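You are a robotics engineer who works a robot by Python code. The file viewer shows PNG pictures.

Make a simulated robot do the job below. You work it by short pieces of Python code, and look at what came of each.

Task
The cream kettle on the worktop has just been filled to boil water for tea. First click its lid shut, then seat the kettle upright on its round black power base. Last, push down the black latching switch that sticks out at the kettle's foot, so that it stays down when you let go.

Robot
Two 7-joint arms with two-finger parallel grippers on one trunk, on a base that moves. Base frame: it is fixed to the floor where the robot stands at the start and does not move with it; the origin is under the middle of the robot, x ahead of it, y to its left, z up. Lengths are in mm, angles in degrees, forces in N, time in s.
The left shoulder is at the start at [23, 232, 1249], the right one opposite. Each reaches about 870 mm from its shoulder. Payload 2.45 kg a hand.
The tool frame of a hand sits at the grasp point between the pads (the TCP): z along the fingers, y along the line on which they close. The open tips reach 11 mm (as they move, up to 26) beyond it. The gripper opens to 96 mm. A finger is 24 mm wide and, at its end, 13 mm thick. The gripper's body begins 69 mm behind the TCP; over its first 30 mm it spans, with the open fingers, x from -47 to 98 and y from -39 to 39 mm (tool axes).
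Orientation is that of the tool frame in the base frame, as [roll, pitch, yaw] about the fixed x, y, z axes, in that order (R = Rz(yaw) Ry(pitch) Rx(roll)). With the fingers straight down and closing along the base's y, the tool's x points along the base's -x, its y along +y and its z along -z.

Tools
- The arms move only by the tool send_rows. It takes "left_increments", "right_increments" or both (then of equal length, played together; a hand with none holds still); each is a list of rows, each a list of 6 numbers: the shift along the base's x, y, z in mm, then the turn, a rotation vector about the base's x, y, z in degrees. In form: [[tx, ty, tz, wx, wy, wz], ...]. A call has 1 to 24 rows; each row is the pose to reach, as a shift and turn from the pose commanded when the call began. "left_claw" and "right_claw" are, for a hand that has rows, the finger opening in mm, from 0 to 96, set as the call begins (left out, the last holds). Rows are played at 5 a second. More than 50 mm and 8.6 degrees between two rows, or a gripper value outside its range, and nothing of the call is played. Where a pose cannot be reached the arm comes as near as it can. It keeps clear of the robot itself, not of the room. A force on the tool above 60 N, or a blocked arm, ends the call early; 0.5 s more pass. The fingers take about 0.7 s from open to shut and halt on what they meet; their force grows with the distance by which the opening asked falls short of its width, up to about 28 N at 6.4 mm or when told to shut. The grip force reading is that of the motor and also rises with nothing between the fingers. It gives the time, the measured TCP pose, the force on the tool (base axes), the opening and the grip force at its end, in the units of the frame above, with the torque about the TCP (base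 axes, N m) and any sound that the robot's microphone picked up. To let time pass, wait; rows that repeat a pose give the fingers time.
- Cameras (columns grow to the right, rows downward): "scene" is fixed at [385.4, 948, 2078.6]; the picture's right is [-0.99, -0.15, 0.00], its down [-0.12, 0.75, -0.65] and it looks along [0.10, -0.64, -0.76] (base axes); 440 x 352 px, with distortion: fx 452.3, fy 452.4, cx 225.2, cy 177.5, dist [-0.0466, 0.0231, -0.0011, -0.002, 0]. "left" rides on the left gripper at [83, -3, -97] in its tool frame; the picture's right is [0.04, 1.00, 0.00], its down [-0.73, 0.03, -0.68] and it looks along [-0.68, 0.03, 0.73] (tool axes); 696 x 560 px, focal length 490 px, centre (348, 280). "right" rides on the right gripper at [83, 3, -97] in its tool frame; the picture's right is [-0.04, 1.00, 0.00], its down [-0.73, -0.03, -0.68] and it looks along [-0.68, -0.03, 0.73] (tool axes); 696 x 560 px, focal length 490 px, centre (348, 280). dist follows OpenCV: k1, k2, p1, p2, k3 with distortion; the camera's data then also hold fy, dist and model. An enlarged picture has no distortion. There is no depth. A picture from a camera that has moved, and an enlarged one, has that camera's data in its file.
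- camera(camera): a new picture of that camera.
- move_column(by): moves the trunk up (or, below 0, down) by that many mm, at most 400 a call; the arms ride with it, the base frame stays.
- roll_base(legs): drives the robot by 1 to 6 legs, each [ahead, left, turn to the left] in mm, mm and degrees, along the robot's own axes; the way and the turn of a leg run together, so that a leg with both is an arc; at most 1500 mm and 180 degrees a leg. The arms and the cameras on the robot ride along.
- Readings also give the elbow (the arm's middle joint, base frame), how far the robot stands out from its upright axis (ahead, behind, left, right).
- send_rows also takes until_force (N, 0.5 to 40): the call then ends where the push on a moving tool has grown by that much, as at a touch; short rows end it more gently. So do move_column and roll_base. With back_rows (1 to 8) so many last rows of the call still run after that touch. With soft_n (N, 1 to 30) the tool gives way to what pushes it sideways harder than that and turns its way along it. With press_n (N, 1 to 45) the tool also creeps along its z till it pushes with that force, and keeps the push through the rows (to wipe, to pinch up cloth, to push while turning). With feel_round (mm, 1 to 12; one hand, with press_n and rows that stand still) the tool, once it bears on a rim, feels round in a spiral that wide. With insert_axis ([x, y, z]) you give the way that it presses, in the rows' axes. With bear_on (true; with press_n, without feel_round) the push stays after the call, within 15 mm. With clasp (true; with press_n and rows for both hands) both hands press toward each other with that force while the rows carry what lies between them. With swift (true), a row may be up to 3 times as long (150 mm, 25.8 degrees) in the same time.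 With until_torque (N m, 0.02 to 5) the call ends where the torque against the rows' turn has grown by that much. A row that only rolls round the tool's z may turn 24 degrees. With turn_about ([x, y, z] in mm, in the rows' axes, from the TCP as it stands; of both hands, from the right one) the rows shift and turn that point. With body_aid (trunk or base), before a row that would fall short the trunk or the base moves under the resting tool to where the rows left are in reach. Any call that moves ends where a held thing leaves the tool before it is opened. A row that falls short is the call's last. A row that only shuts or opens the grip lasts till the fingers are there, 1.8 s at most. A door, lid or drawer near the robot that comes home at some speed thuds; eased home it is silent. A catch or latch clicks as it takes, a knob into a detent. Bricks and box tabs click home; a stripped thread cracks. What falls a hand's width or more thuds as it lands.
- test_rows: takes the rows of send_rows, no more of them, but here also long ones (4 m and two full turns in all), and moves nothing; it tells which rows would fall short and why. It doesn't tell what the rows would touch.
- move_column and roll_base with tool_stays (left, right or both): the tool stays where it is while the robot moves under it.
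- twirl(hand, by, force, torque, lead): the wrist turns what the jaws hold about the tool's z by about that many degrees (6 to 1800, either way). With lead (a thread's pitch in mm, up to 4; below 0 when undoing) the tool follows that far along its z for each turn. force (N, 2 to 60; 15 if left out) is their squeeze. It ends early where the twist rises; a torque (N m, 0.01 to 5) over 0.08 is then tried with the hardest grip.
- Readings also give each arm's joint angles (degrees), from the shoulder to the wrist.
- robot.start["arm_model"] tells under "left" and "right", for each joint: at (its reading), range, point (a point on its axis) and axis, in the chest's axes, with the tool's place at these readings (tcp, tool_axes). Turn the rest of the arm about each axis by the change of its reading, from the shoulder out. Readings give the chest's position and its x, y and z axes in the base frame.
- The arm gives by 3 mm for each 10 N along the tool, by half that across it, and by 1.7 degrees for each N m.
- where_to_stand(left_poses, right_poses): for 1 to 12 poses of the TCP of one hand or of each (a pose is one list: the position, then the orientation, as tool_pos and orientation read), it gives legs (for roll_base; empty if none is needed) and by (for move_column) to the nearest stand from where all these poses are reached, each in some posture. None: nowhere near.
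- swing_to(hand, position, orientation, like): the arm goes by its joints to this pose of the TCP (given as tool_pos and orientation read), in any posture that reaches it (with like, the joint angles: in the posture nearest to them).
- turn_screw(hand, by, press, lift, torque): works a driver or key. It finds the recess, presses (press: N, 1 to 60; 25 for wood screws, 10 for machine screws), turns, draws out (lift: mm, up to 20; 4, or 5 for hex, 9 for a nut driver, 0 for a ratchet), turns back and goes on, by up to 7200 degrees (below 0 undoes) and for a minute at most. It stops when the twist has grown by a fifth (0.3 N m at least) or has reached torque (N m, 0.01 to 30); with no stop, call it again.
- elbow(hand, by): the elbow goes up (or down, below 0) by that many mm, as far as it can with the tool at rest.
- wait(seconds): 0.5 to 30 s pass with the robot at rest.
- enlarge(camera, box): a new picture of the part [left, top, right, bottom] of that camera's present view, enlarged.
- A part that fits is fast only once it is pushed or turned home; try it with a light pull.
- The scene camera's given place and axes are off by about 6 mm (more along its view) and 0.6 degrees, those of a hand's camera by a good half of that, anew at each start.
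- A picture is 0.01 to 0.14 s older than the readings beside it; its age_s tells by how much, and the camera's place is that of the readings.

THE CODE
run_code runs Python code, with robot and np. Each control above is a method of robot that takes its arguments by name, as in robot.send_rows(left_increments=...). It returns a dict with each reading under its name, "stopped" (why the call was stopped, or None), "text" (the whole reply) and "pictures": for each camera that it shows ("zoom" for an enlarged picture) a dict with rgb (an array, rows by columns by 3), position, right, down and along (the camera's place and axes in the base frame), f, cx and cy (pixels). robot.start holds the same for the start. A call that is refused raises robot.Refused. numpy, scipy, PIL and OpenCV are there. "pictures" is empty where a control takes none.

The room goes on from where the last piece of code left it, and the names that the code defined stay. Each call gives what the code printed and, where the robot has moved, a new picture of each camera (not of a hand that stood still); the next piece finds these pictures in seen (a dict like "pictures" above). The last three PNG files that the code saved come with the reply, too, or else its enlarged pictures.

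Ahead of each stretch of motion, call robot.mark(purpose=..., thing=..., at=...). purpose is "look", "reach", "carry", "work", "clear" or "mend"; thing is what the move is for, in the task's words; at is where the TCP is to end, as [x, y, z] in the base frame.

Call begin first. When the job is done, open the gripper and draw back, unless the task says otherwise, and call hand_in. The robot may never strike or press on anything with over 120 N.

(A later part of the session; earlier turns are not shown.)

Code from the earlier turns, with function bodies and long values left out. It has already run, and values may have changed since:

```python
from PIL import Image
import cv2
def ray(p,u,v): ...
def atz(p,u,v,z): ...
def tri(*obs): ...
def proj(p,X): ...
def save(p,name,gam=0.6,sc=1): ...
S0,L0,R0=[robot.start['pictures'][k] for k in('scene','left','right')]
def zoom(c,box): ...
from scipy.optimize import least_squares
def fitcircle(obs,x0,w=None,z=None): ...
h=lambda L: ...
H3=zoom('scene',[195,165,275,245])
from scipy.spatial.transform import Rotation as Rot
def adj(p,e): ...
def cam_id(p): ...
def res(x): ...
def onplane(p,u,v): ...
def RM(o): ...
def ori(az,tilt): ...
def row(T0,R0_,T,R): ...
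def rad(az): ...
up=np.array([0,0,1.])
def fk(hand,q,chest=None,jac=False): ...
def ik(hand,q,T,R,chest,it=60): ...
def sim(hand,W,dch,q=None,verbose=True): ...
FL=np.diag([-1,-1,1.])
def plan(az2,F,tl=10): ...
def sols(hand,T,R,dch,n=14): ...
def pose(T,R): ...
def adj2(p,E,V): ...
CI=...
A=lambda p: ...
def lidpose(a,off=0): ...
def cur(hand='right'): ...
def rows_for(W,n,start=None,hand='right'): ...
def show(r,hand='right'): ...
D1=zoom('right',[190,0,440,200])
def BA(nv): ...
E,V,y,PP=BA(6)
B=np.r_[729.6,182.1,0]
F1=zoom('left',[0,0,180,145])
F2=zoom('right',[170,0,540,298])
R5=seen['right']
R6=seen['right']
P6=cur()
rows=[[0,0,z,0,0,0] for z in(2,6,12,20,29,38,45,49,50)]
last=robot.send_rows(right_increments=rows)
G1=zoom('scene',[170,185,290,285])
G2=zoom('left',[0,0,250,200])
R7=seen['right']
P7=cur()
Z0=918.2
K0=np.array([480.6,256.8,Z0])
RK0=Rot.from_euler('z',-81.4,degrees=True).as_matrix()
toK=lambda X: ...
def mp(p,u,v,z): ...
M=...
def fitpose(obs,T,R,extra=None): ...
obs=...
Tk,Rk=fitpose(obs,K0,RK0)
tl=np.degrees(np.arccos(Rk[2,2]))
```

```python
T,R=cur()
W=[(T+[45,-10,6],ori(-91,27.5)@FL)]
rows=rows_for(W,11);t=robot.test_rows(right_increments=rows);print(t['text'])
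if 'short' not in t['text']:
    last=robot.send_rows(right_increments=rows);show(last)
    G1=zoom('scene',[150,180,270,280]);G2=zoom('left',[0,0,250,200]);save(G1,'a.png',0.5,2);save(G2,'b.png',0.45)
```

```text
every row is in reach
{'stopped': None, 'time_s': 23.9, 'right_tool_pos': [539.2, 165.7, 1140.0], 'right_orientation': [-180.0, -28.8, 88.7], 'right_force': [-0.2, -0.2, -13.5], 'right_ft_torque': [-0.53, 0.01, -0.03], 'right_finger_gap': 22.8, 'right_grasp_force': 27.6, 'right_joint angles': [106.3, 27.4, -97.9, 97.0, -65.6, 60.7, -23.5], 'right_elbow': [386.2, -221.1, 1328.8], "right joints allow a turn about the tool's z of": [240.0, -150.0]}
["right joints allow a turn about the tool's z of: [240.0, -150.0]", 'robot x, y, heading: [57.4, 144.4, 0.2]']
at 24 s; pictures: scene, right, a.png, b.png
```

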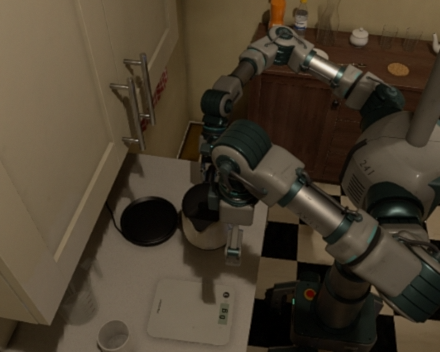

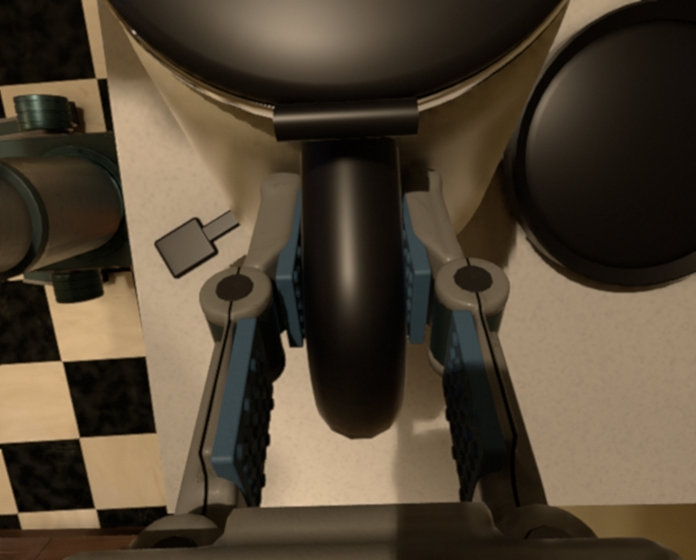

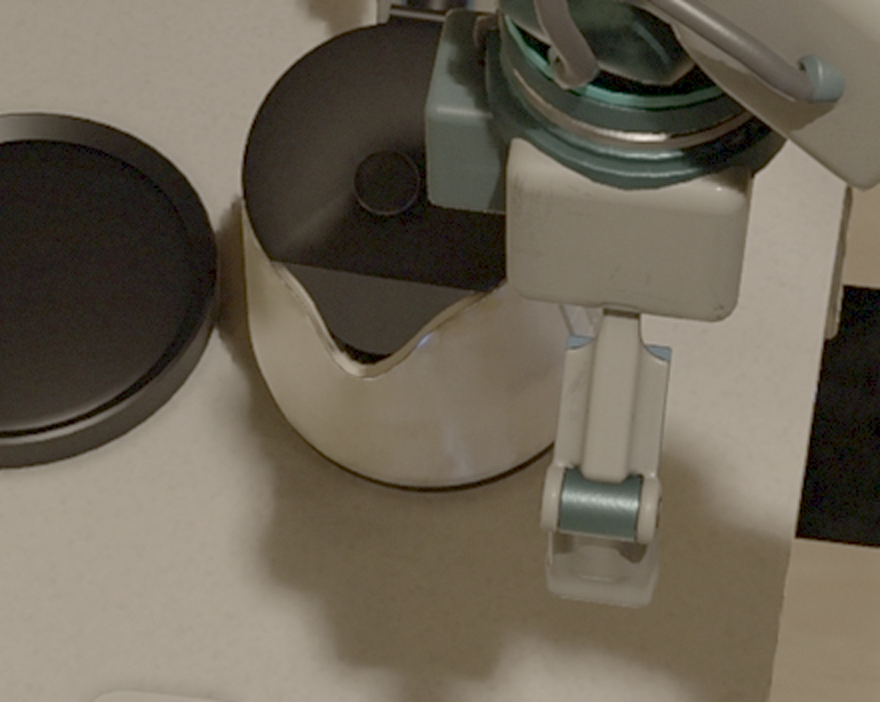

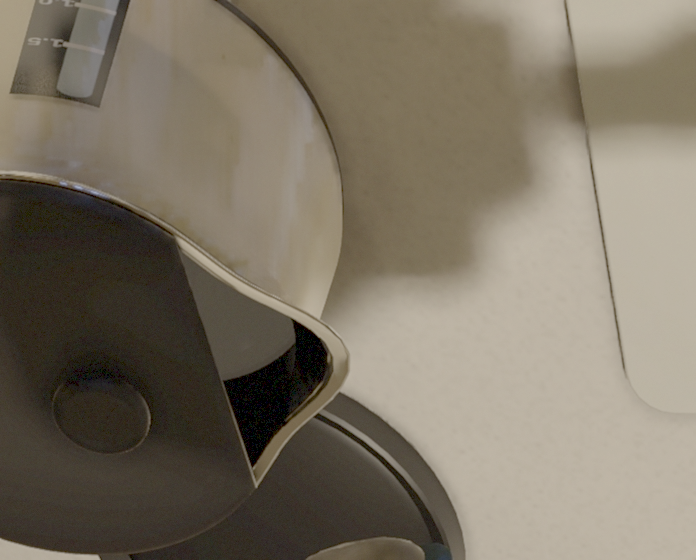

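```python
R8=seen['right'];R8['cam']=2;R8['view']=12;P8=cur()
G1['cam']=0;G1['view']=0;G2['cam']=1;G2['view']=11
M['lcR']=M['lcL']*[1,-1,1];M['sp']=np.array([-80,0,189.8]);M['kn']=np.array([-14.5,0,216.])
obs=[('sp',G2,349,362,.5),('kn',G2,102,415,1),('lcL',G2,256,486,1),('lcR',G2,175,237,1),('h1',R8,275,122,2),('h2',R8,417,117,2),('sw1',R8,176,278,1),('sw2',R8,154,243,1),('sw3',R8,217,252,1),('sw4',R8,196,217,1),('lcL',G1,136,131,1),('kn',G1,193.5,91.5,1),('sp',G1,182,188.5,1)]
Tk7,Rk7=Tk,Rk
Tk,Rk=fitpose(obs,Tk,Rk)
tl=np.degrees(np.arccos(Rk[2,2]));print(Tk,Rot.from_matrix(Rk).as_euler('xyz',degrees=True),tl,'lowest',Tk[2]-78*np.sin(np.radians(tl)))
for (T,R),(a,b) in((P6,(K0,RK0)),(P7,(Tk7,Rk7)),(P8,(Tk,Rk))):
    print('tcp in kettle',b.T@(T-a),'tip edge',b.T@(T+R@[12,0,24]-a),'pad top',b.T@(T+R@[0,0,-20]-a),np.degrees(np.arctan2(-(b.T@R)[0,2],-(b.T@R)[2,2])))
J=zoom('right',[180,90,530,450]);save(J,'a.png',0.45)
J2=zoom('scene',[180,110,260,200]);save(J2,'b.png',0.5,2)
```

```text
resid [0.9 0.7 0.7 3.2 1.9 1.  0.5 0.4 0.5 0.4 2.5 0.7 0.7]
[540.7 194.4 961.8] [  1.  -18.3 -90.5] 18.35493504583137 lowest 937.1927326622147
tcp in kettle [ 81.5  -0.7 166.8] tip edge [ 64.7  -0.9 145.8] pad top [ 85.7  -0.6 186.4] 12.099470142163229
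tcp in kettle [ 81.3  -1.3 161.5] tip edge [ 59.8  -1.1 145.4] pad top [ 90.2  -1.2 179.4] 26.59495227138366
tcp in kettle [ 83.3   1.5 160.2] tip edge [ 57.5   1.7 152.6] pad top [ 97.9   1.6 173.8] 47.12620342514866
at 24 s; pictures: a.png, b.png
```

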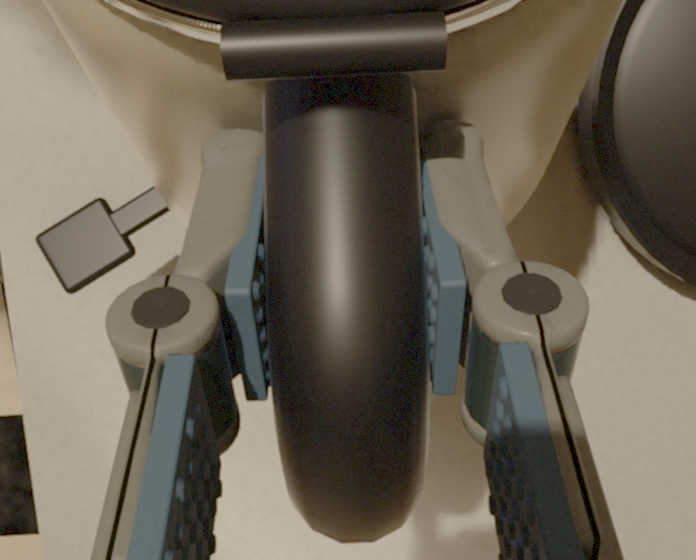

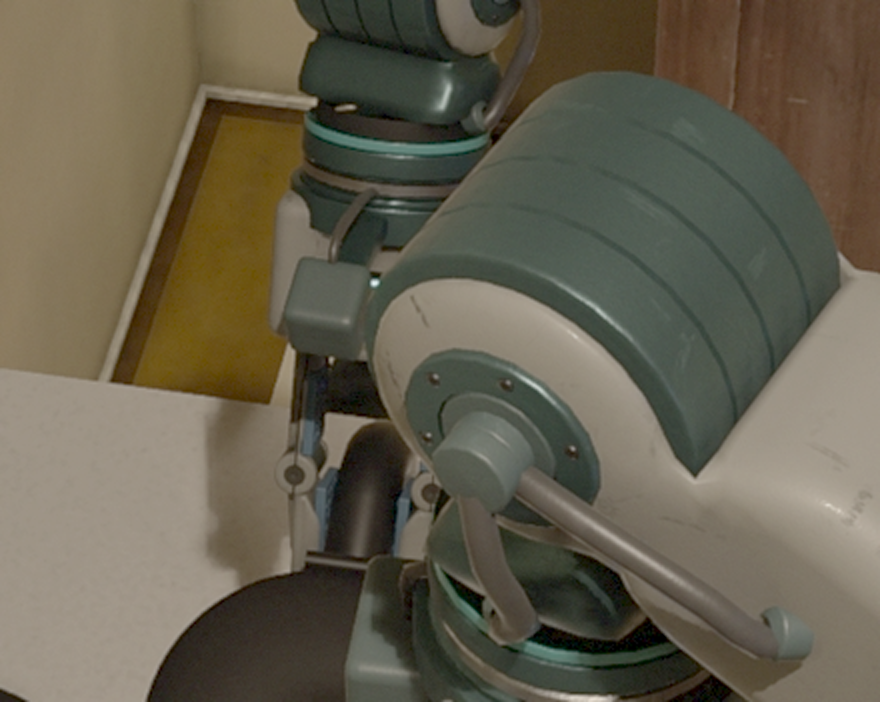

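```python
J=zoom('left',[0,380,224,560]);save(J,'a.png',0.4)
for xx in(640,660,680):
    print([ (lambda o,d:o+d*(xx-o[0])/d[0])(*ray(A(S0),*uv)) for uv in[(48,325),(128,152),(180,40)]])
o,dd=ray(J,10,550);print([o+dd*(xx-o[0])/dd[0] for xx in(640,680,720)])
AZ2=-140
T,R=cur()
W=[(T+[45,0,22],ori(-102,28)@FL),(B+rad(AZ2)*27+up*1163,ori(AZ2,28)@FL)]
rows=rows_for(W,16);print(robot.test_rows(right_increments=rows)['text'],W[-1][0])
save(robot.camera(camera='right')['pictures']['right'],'b.png',0.7)
```

```text
[array([ 640. ,  758.8, 1524. ]), array([ 640. ,  414.2, 1488.3]), array([ 640. ,  -23.5, 1445.1])]
[array([ 660. ,  743.4, 1479.9]), array([ 660. ,  371.7, 1441.3]), array([ 660. , -100.6, 1394.7])]
[array([ 680. ,  728.1, 1435.7]), array([ 680. ,  329.1, 1394.3]), array([ 680. , -177.7, 1344.3])]
[array([ 640. ,  344.7, 1426.8]), array([ 680. ,  321.1, 1414.2]), array([ 720. ,  297.6, 1401.6])]
every row is in reach [ 708.9  164.7 1163. ]
at 24 s; pictures: scene, a.png, b.png
```

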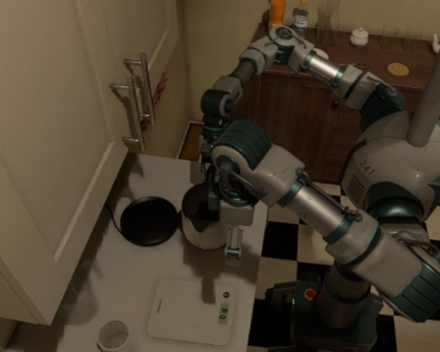

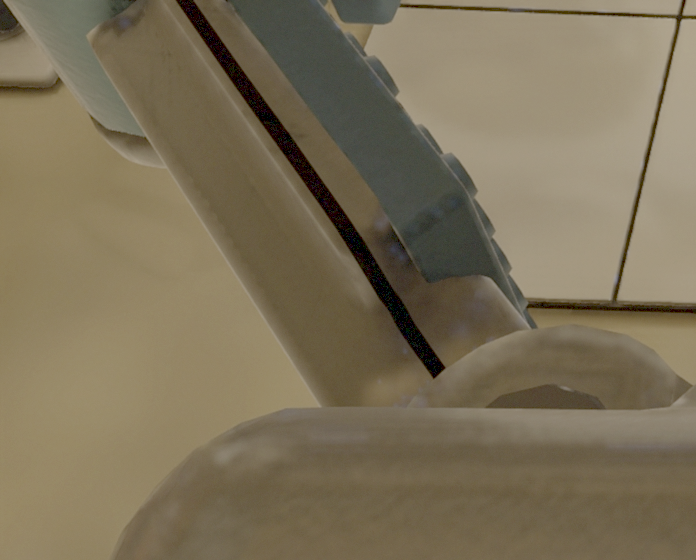

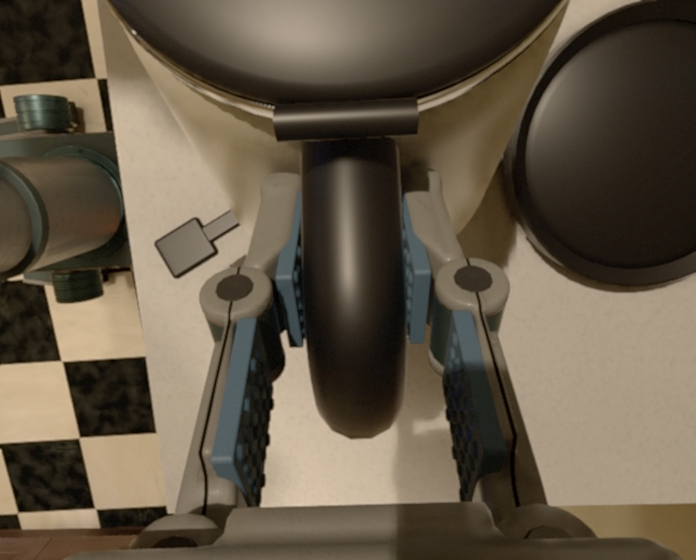

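```python
J=zoom('scene',[0,0,440,352]);save(J,'a.png',0.5,2)
J2=zoom('scene',[60,0,260,200]);save(J2,'b.png',0.5,2)
```

```text
at 24 s; pictures: a.png, b.png
```

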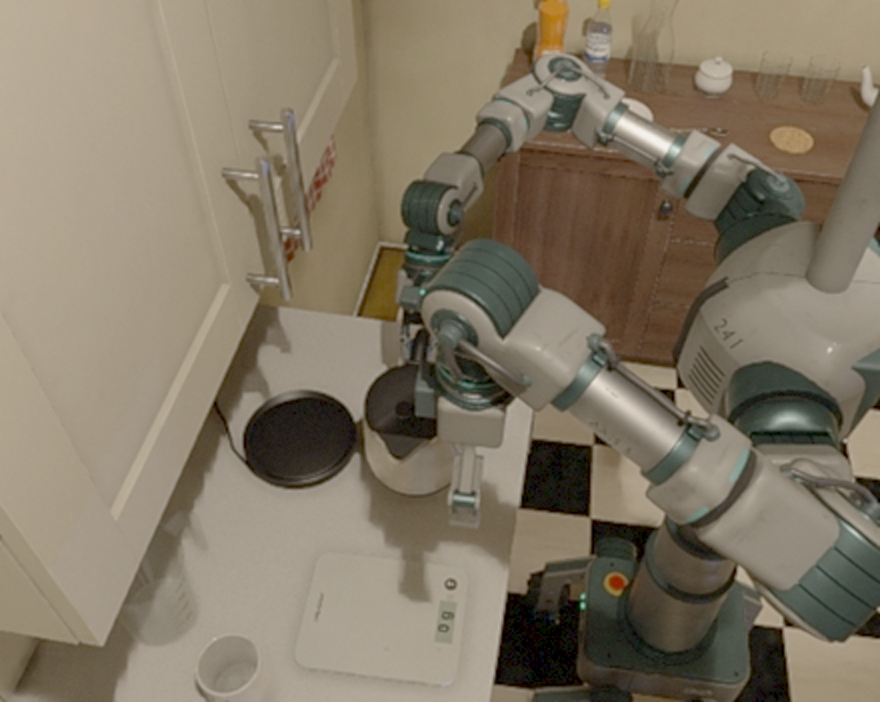

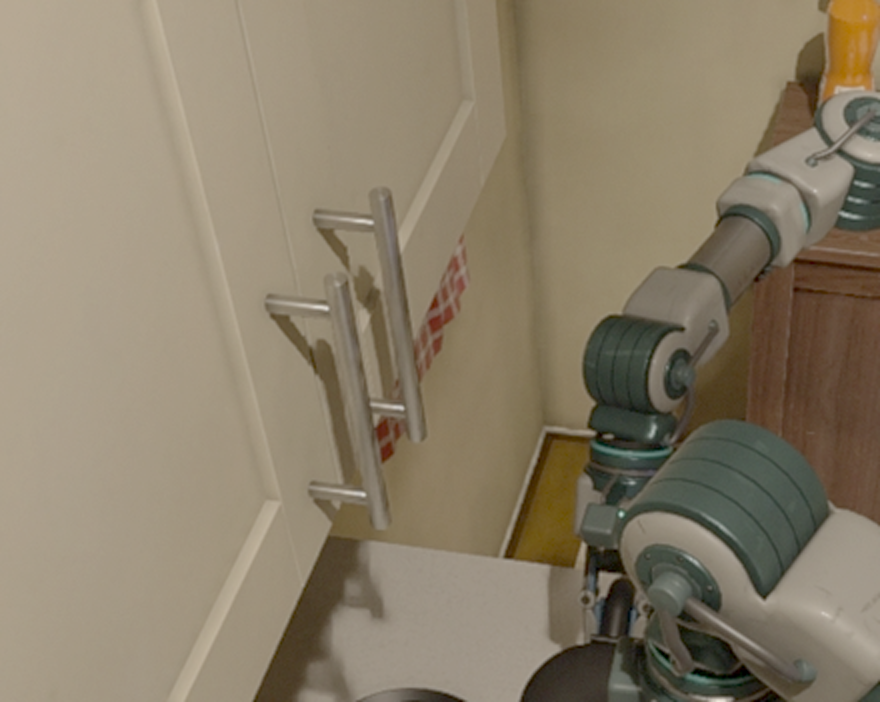

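```python
AZ2=-143
T,R=cur()
W=[(T+[40,0,18],ori(-102,28.3)@FL),(B+rad(AZ2)*27+up*1160,ori(AZ2,28.3)@FL)]
rows=rows_for(W,20)
robot.mark(purpose='carry',thing='kettle',at=(B+rad(AZ2)*83+up*1090).tolist())
last=robot.send_rows(right_increments=rows);show(last)
G1=zoom('scene',[85,150,205,255]);G2=zoom('left',[0,80,250,340]);save(G1,'a.png',0.5,2);save(G2,'b.png',0.45)
```

```text
{'stopped': None, 'time_s': 28.9, 'right_tool_pos': [707.6, 166.6, 1159.0], 'right_orientation': [180.0, -27.5, 37.0], 'right_force': [0.2, 0.3, -14.0], 'right_ft_torque': [-0.24, 0.37, -0.04], 'right_finger_gap': 22.8, 'right_grasp_force': 27.6, 'right_joint angles': [111.1, 10.6, -108.4, 65.9, -73.6, 58.8, 16.6], 'right_elbow': [402.9, -124.4, 1359.2], "right joints allow a turn about the tool's z of": [170.0, -190.0]}
["right joints allow a turn about the tool's z of: [170.0, -190.0]", 'robot x, y, heading: [57.4, 144.4, 0.2]']
at 29 s; pictures: scene, right, a.png, b.png
```

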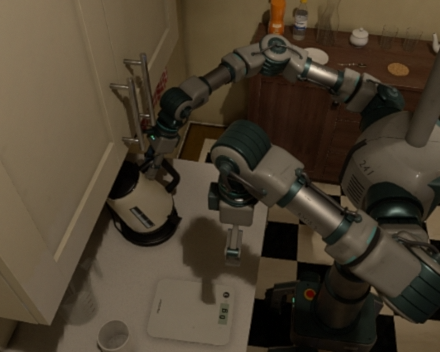

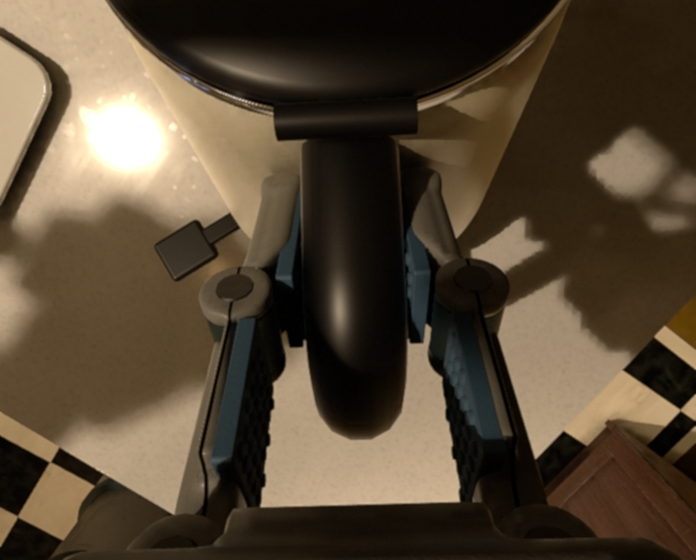

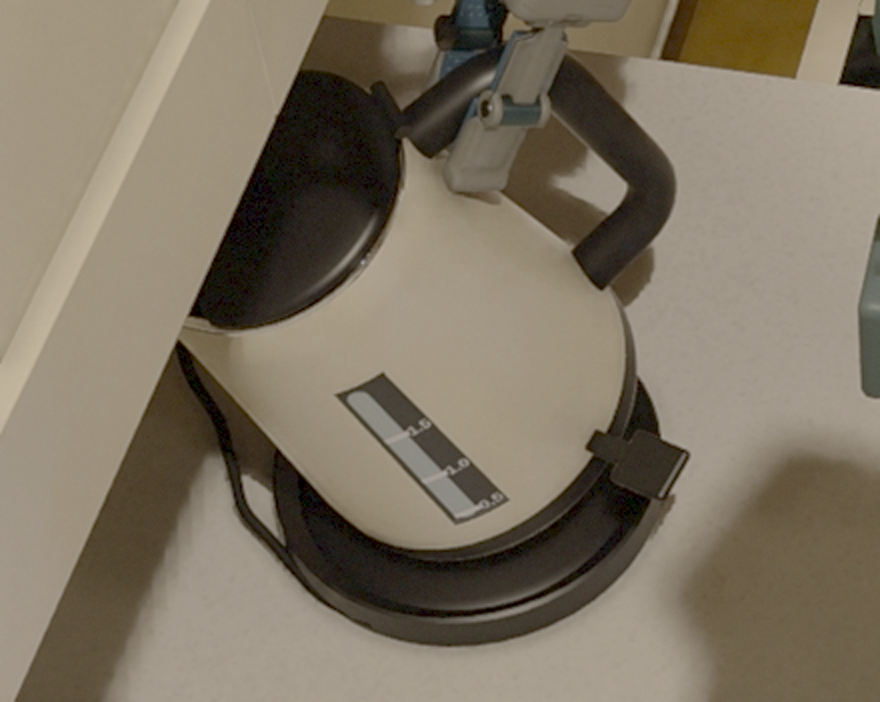

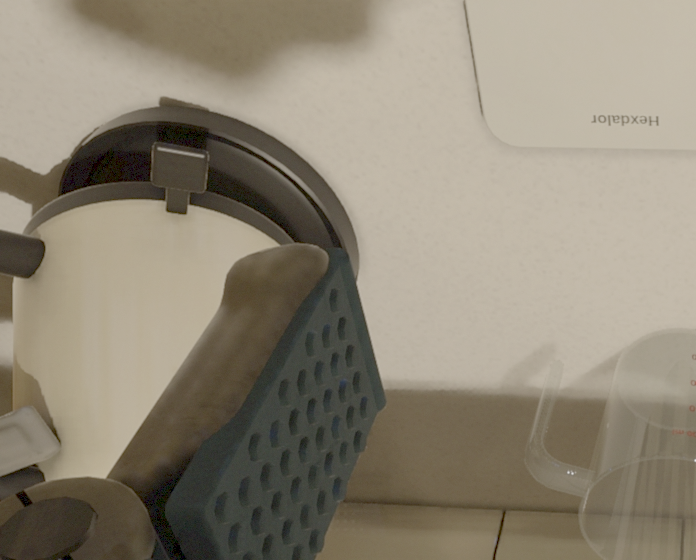

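```python
R9=seen['right'];R9['cam']=2;R9['view']=13;P9=cur()
G1['cam']=0;G1['view']=0;G2['cam']=1;G2['view']=11
Tk8,Rk8=Tk,Rk
Tp=P9[0]+P9[1]@P8[1].T@(Tk8-P8[0]);Rp=P9[1]@P8[1].T@Rk8
def summ(Tk,Rk):
    e=Rot.from_matrix(Rk).as_euler('xyz',degrees=True);ed=Tk+Rk@[-78,0,0]
    print(Tk,e,'edge',ed,'upright centre - B',ed+rad(e[2])*78-B)
summ(Tp,Rp)
obs=[('h1',R9,275,122,2),('h2',R9,417,117,2),('sw1',R9,175,281,1),('sw2',R9,153,246,1),('sw3',R9,217,255,1),('sw4',R9,195,220,1),
('sw1',G1,344.5,226.5,1),('sw2',G1,331,249.5,1),('sw3',G1,318,214.5,1),('sw4',G1,305,237.5,1),('h1',G1,202,65.5,1),('h2',G1,189,44,1),('lcR',G1,97,158,.5),
('sw1',G2,154,146,1),('sw2',G2,208,151,1),('sw3',G2,151,185,1),('sw4',G2,207,192,1)]
Tk,Rk=fitpose(obs,Tp,Rp);summ(Tk,Rk)
def circ(c,R,r,z=0):
    a=np.linspace(0,2*np.pi,90);return c+np.c_[r*np.cos(a),r*np.sin(a),0*a+z]@R.T
def overlay(p,name,sc,items):
    a=(255*(p['rgb']/255.)**.45).astype(np.uint8);a=cv2.resize(a,None,fx=sc,fy=sc,interpolation=cv2.INTER_CUBIC)
    for X,col in items:
        for u,v in proj(A(p),X)*sc:cv2.circle(a,(int(round(u)),int(round(v))),1,col,-1)
    Image.fromarray(a).save(name)
I3=np.eye(3)
it=[(circ(B,I3,89.3,936.1),(0,255,0)),(circ(B,I3,90.1,918.2),(0,255,255)),(circ(Tk,Rk,78.3,1),(255,0,0))]
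overlay(G1,'a.png',2,it);overlay(G2,'b.png',1.5,it)
```

```text
[727.8 180.7 980.2] [   1.   -19.6 -142.2] edge [785.8 225.8 953.9] upright centre - B [ -5.4  -4.1 953.9]
resid [2.  1.  1.4 0.5 1.  1.5 1.1 2.2 1.3 0.7 2.3 2.5 2.  1.1 2.7 1.9 2.4]
[725.1 176.5 979.9] [   0.9  -20.8 -142.8] edge [783.2 220.7 952.3] upright centre - B [ -8.5  -8.6 952.3]
at 29 s; pictures: a.png, b.png
```

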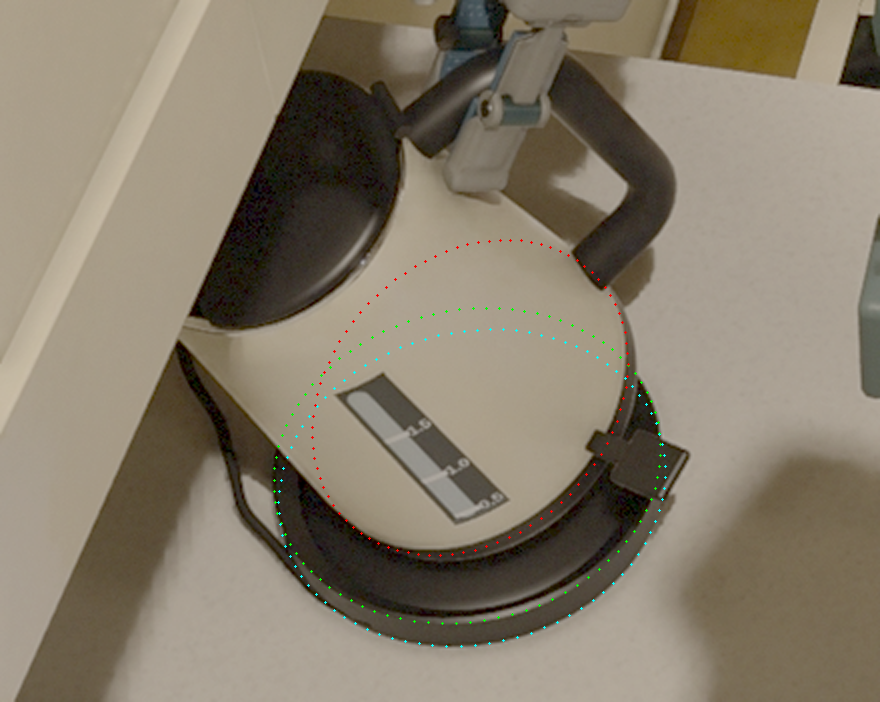

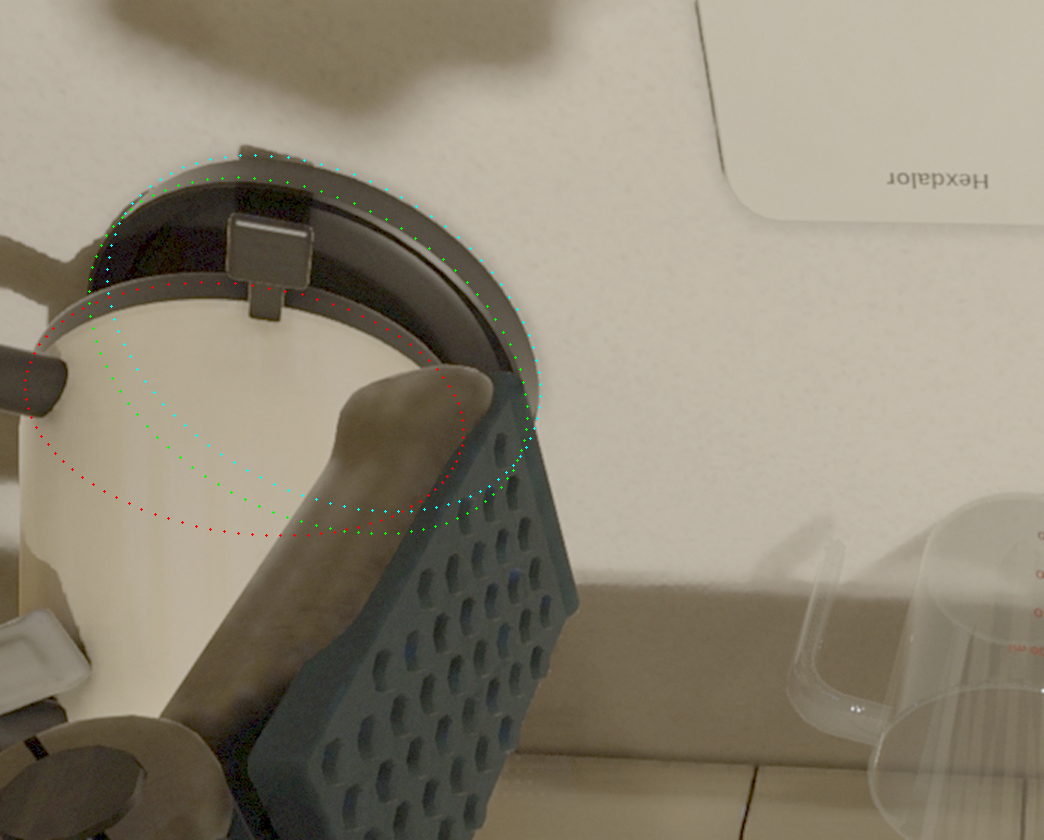

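```python
obs9=obs
foot9=[(G1,h([(627,313),(636,360),(633,400),(600,480),(560,520),(510,548),(450,561),(400,556),(360,538)])),(G2,[(26,228),(50,203),(90,187),(135,181),(220,194),(260,215),(290,238)])]
foot0=CI['foot']
keys=['h1','h2','sw1','sw2','sw3','sw4','lcR']
obs0=[('h1',R6,274,224,1),('h2',R6,428,219,1),('sw1',D1,86,207,1),('sw2',D1,27,124,1),('sw3',D1,163,144,1),('sw1',H3,325.5,281.5,1),('sw2',H3,344,305.5,1),('sw3',H3,292.5,298,1),('sw4',H3,310,322,1),('lcR',F2,88,45,1)]
def res(x):
    r=[];MM={k:M[k]+x[13+3*i:16+3*i] for i,k in enumerate(keys)};r+=list(x[13:]/4)
    T9=Tk+x[:3];R9_=Rot.from_rotvec(np.radians(x[3:6])).as_matrix()@Rk
    T0=K0+x[6:9];R0_=Rot.from_euler('z',x[9],degrees=True).as_matrix()@RK0
    r+=list(x[6:10]/[1.5,1.5,1,.5]);rf=x[10];r+=[x[11],x[12]]
    for (T,R,ob,ft) in((T0,R0_,obs0,foot0),(T9,R9_,obs9,foot9)):
        for k,p,u,v,wt in ob:
            o,dd=ray(A(p),u,v);r+=list(min(wt,1)*np.cross(dd,T+R@MM[k]-o)/1.2)
        for p,pts in ft:
            for u,v in pts:
                o,dd=ray(A(p),u,v);o=R.T@(o-T);dd=R.T@dd;X=o+dd*(0.5-o[2])/dd[2];r.append((np.hypot(*X[:2])-rf)/.7)
    return r
x0=np.zeros(13+21);x0[10]=78
s=least_squares(res,x0);x=s.x;print(x[:11],x[13:].reshape(-1,3),np.sqrt(np.mean(s.fun**2)))
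T9=Tk+x[:3];Rk9=Rot.from_rotvec(np.radians(x[3:6])).as_matrix()@Rk;summ(T9,Rk9)
print('tcp in kettle',Rk9.T@(P9[0]-T9))
it[2]=(circ(T9,Rk9,x[10],.5),(255,0,0));overlay(G1,'a.png',2,it);overlay(G2,'b.png',1.5,it)
```

```text
[-3.4  2.4 -1.1  0.9  0.1  0.4 -1.4 -0.7  1.1 -0.  78.7] [[-1.7  1.8  1.9]
 [-1.5  0.9  1. ]
 [-1.7  2.4  1.6]
 [-1.2  1.9 -0.5]
 [-1.2  3.   2. ]
 [-2.6  2.4  1.8]
 [-1.6  2.2  4.3]] 0.7436231594334488
[721.7 178.9 978.9] [   0.1  -20.3 -142.1] edge [779.4 223.9 951.8] upright centre - B [-11.7  -6.1 951.8]
tcp in kettle [ 80.    1.4 162.5]
at 29 s; pictures: a.png, b.png
```

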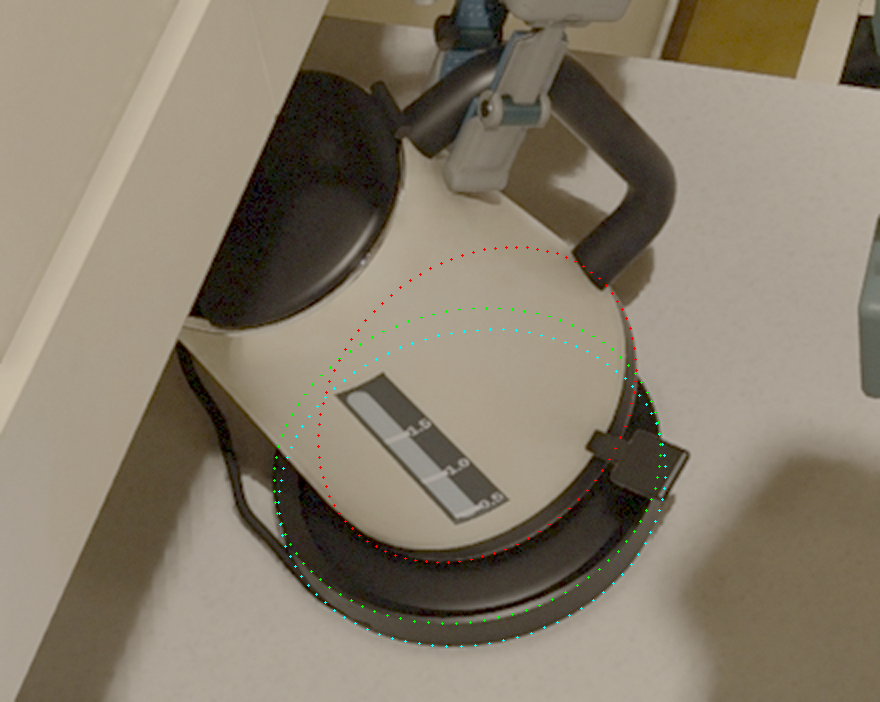

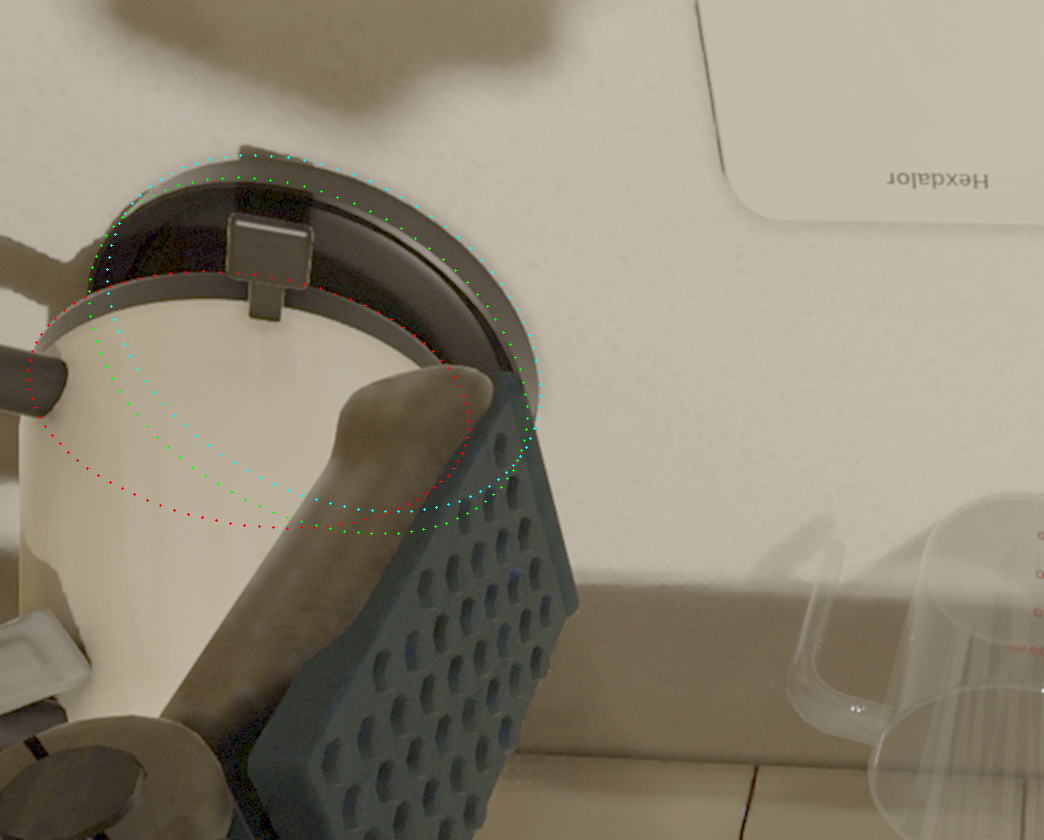

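```python
rows=[[2,1,-1,0,0,0],[5.5,3,-3,0,0,0],[9,4.8,-6,0,0,0],[11,6,-9,0,0,0],[11.5,6.2,-12,0,0,0]]+[[11.5,6.2,-z,0,0,0] for z in np.arange(14.5,32,2)]
last=robot.send_rows(right_increments=rows,until_force=3);show(last)
G1=zoom('scene',[85,150,205,255]);G2=zoom('left',[0,80,250,340])
G1['cam']=0;G1['view']=0;G2['cam']=1;G2['view']=11
def kettle_now():
    T,R=cur();return T+R@P9[1].T@(T9-P9[0]),R@P9[1].T@Rk9
def ov():
    global G1,G2
    G1=zoom('scene',[85,150,205,255]);G2=zoom('left',[0,80,250,340])
    G1['cam']=0;G1['view']=0;G2['cam']=1;G2['view']=11
    it[2]=(circ(*kettle_now(),78.7,.5),(255,0,0));overlay(G1,'a.png',2,it);overlay(G2,'b.png',1.5,it);summ(*kettle_now())
ov()
```

```text
{'stopped': "stopped in row 11 (right hand): the force on the tool changed by as much as was asked; the commanded pose now lies on the row's line, as far along as the tool got", 'time_s': 31.6, 'right_tool_pos': [718.4, 172.9, 1141.1], 'right_orientation': [179.9, -27.8, 37.0], 'right_force': [-0.4, 0.3, -11.9], 'right_ft_torque': [-0.13, 0.21, -0.02], 'right_finger_gap': 22.8, 'right_grasp_force': 28.2, 'right_joint angles': [108.6, 8.7, -108.5, 62.4, -74.3, 57.6, 15.2], 'right_elbow': [408.3, -110.1, 1344.0], "right joints allow a turn about the tool's z of": [170.0, -180.0]}
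["right joints allow a turn about the tool's z of: [170.0, -180.0]", 'robot x, y, heading: [57.4, 144.4, 0.2]', "stopped in row 11 (right hand): the force on the tool changed by as much as was asked; the commanded pose now lies on the row's line, as far along as the tool got"]
[733.4 185.6 961.1] [   0.2  -20.  -142.2] edge [791.3 230.5 934.4] upright centre - B [  0.1   0.6 934.4]
at 32 s; pictures: scene, right, a.png, b.png
```

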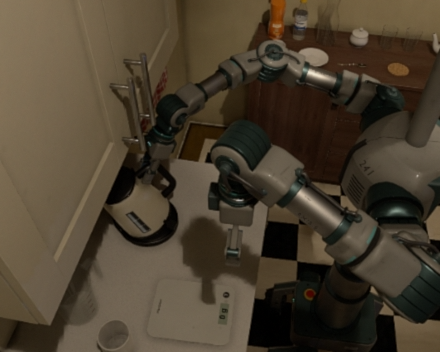

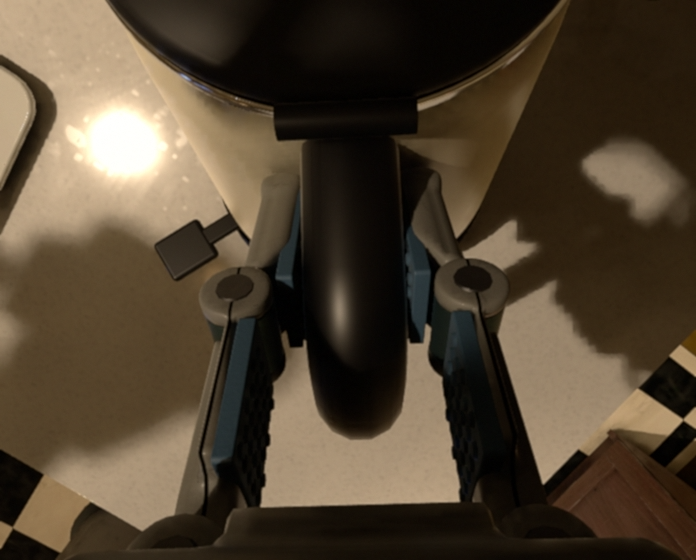

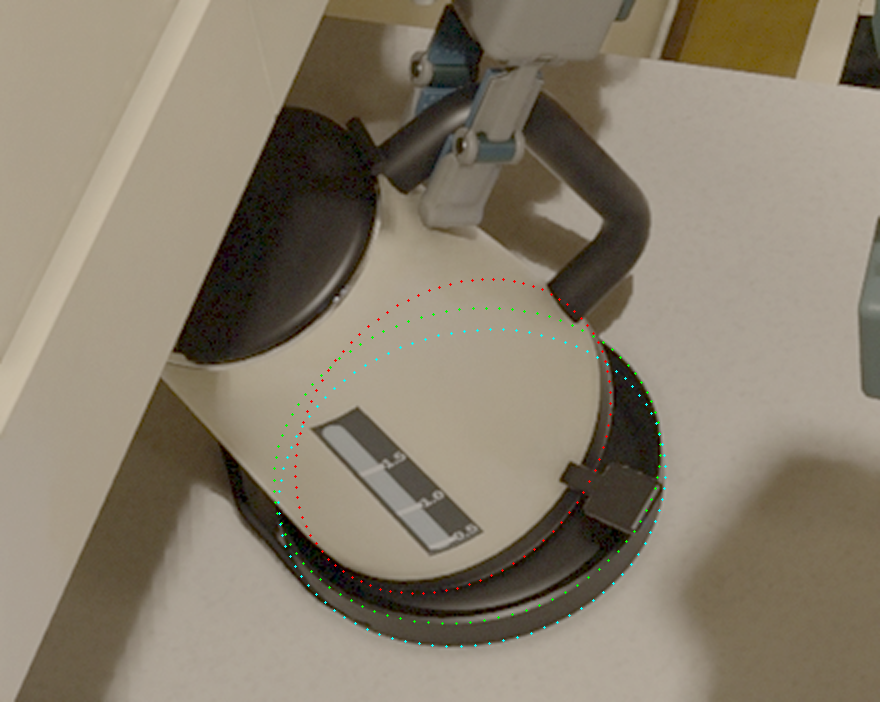

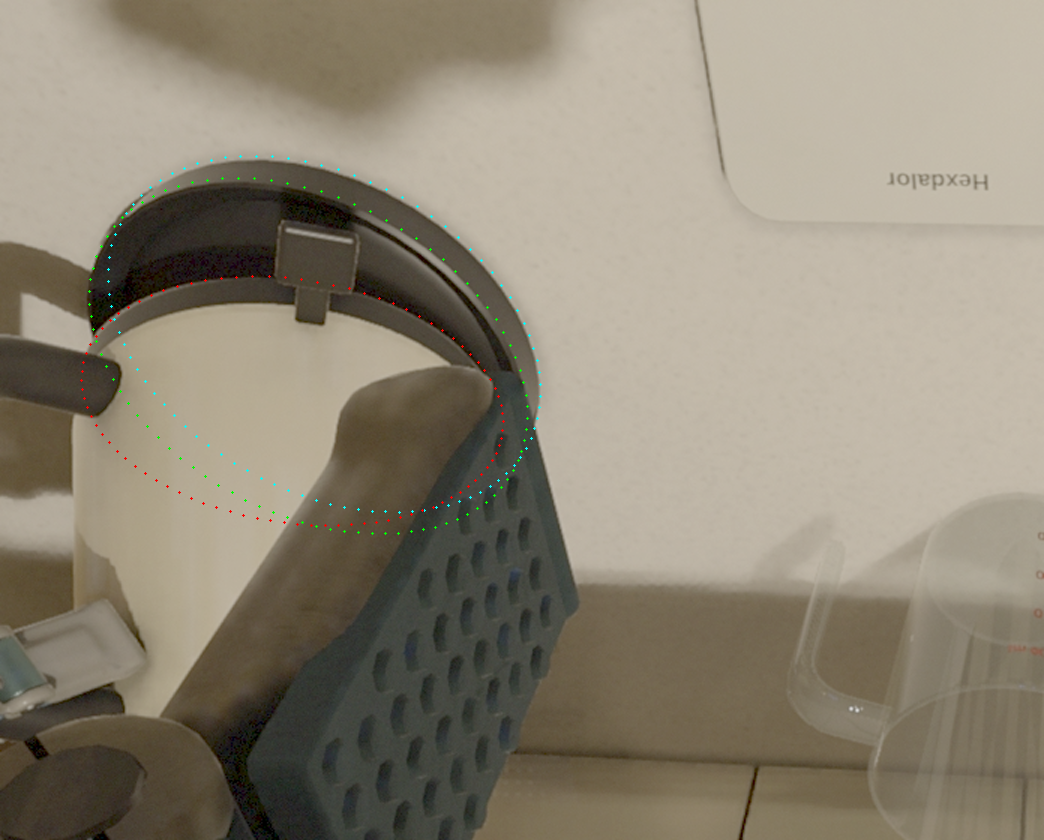

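```python
T,R=cur();Tn,Rn=kettle_now();ed=Tn+Rn@[-78,0,0];ax=rad(-142.2+90)
rows=[]
for a,dz in [(a,-2.5*a/20) for a in(0.8,2.2,4,6,8,10,12,14,15.7,17,18,18.8,19.5,20)]+[(20,z) for z in(-3.5,-4.5,-5.5,-6.5,-7.5,-8.5)]:
    Q=Rot.from_rotvec(np.radians(a)*ax).as_matrix();rows.append(list(ed+Q@(T-ed)-T+up*dz)+list(a*ax))
print(np.array(rows[-1]),robot.test_rows(right_increments=rows)['text'])
last=robot.send_rows(right_increments=rows,until_force=13);show(last);ov()
```

```text
[-51.4 -39.9 -52.8  12.3 -15.8   0. ] every row is in reach
{'stopped': "stopped in row 18 (right hand): the force on the tool changed by as much as was asked; the commanded pose now lies on the row's line, as far along as the tool got", 'time_s': 36.5, 'right_tool_pos': [664.8, 131.8, 1097.1], 'right_orientation': [-179.4, -48.0, 36.5], 'right_force': [-0.3, -2.4, -4.7], 'right_ft_torque': [0.01, -0.02, -0.18], 'right_finger_gap': 22.8, 'right_grasp_force': 27.9, 'right_joint angles': [109.8, 26.9, -117.5, 98.2, -115.7, 31.7, 55.6], 'right_elbow': [378.5, -220.8, 1337.7], "right joints allow a turn about the tool's z of": [180.0, -270.0]}
["right joints allow a turn about the tool's z of: [180.0, -270.0]", 'robot x, y, heading: [57.4, 144.4, 0.2]', "stopped in row 18 (right hand): the force on the tool changed by as much as was asked; the commanded pose now lies on the row's line, as far along as the tool got"]
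[727.7 182.2 934.9] [   0.     0.2 -142.2] edge [789.3 230.1 935.2] upright centre - B [ -1.9   0.1 935.2]
at 36 s; pictures: scene, right, a.png, b.png
```

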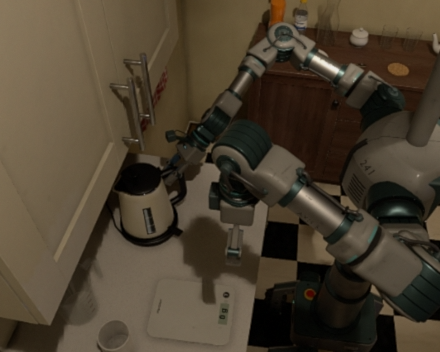

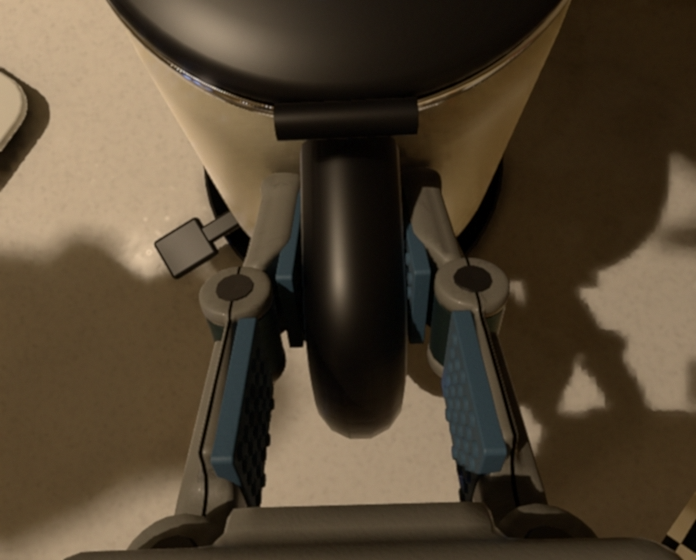

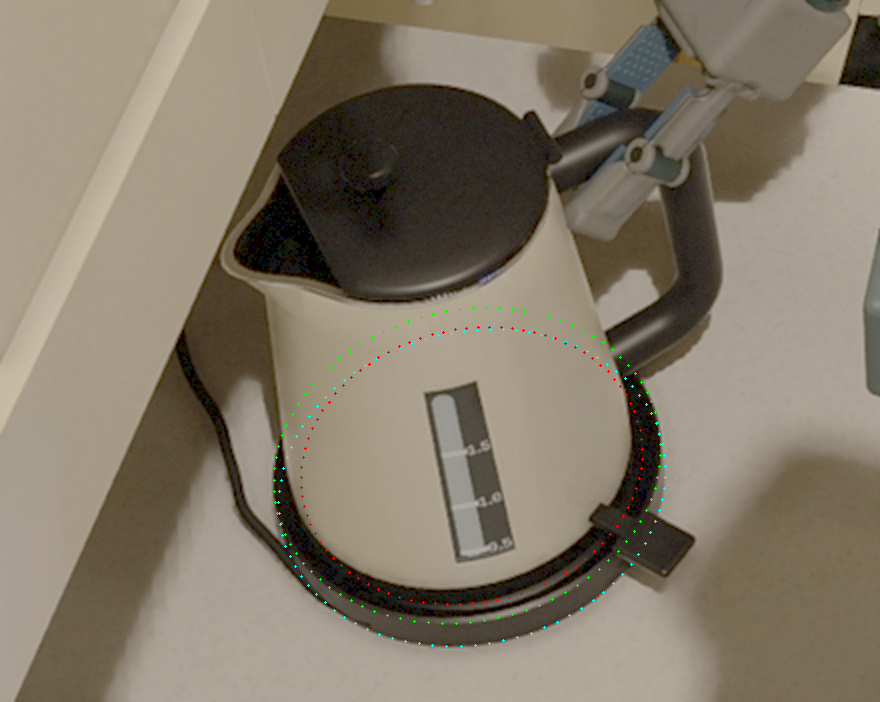

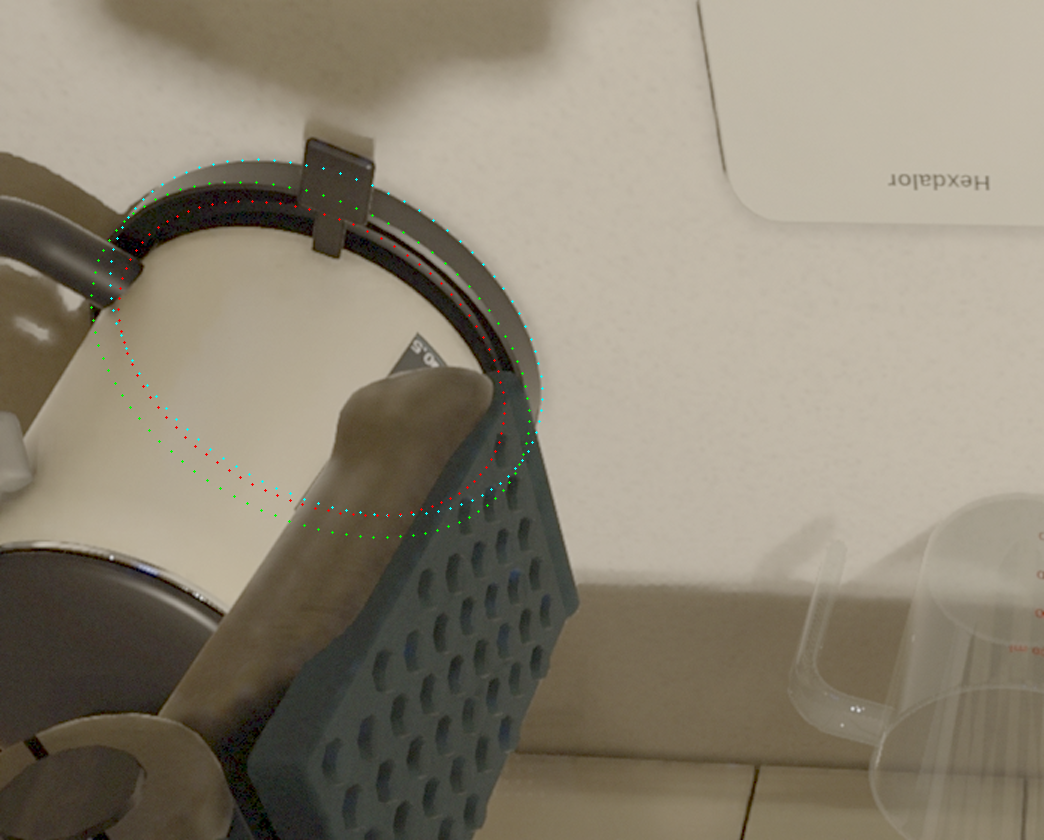

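```python
T,R=cur();TK,RK=kettle_now()
robot.mark(purpose='clear',thing='kettle',at=(T-R[:,2]*75).tolist())
last=robot.send_rows(right_increments=[[0]*6],right_claw=52);show(last)
G1=zoom('scene',[108,195,192,258]);G2=zoom('left',[10,100,180,240]);G3=zoom('scene',[85,150,205,255])
G1['cam']=G3['cam']=0;G1['view']=G3['view']=0;G2['cam']=1;G2['view']=11
save(G1,'a.png',0.35,2);save(G2,'b.png',0.35)
overlay(G3,'c.png',2,[(circ(B,I3,89.3,936.1),(0,255,0)),(circ(B,I3,58.8,933+188.5),(255,0,0))])
```

```text
{'stopped': None, 'time_s': 37.9, 'right_tool_pos': [666.1, 134.3, 1095.2], 'right_orientation': [180.0, -47.7, 36.8], 'right_force': [-0.7, -0.5, 0.5], 'right_mean force': [-0.1, -0.23, -0.72], 'right_ft_torque': [-0.04, -0.01, 0.02], 'right_finger_gap': 51.9, 'right_grasp_force': 0.0, 'right_joint angles': [109.6, 26.6, -117.6, 97.9, -115.7, 32.0, 55.5], 'right_elbow': [383.3, -215.9, 1339.1], "right joints allow a turn about the tool's z of": [180.0, -270.0]}
["right joints allow a turn about the tool's z of: [180.0, -270.0]", 'robot x, y, heading: [57.4, 144.4, 0.2]']
at 38 s; pictures: scene, right, a.png, b.png, c.png
```

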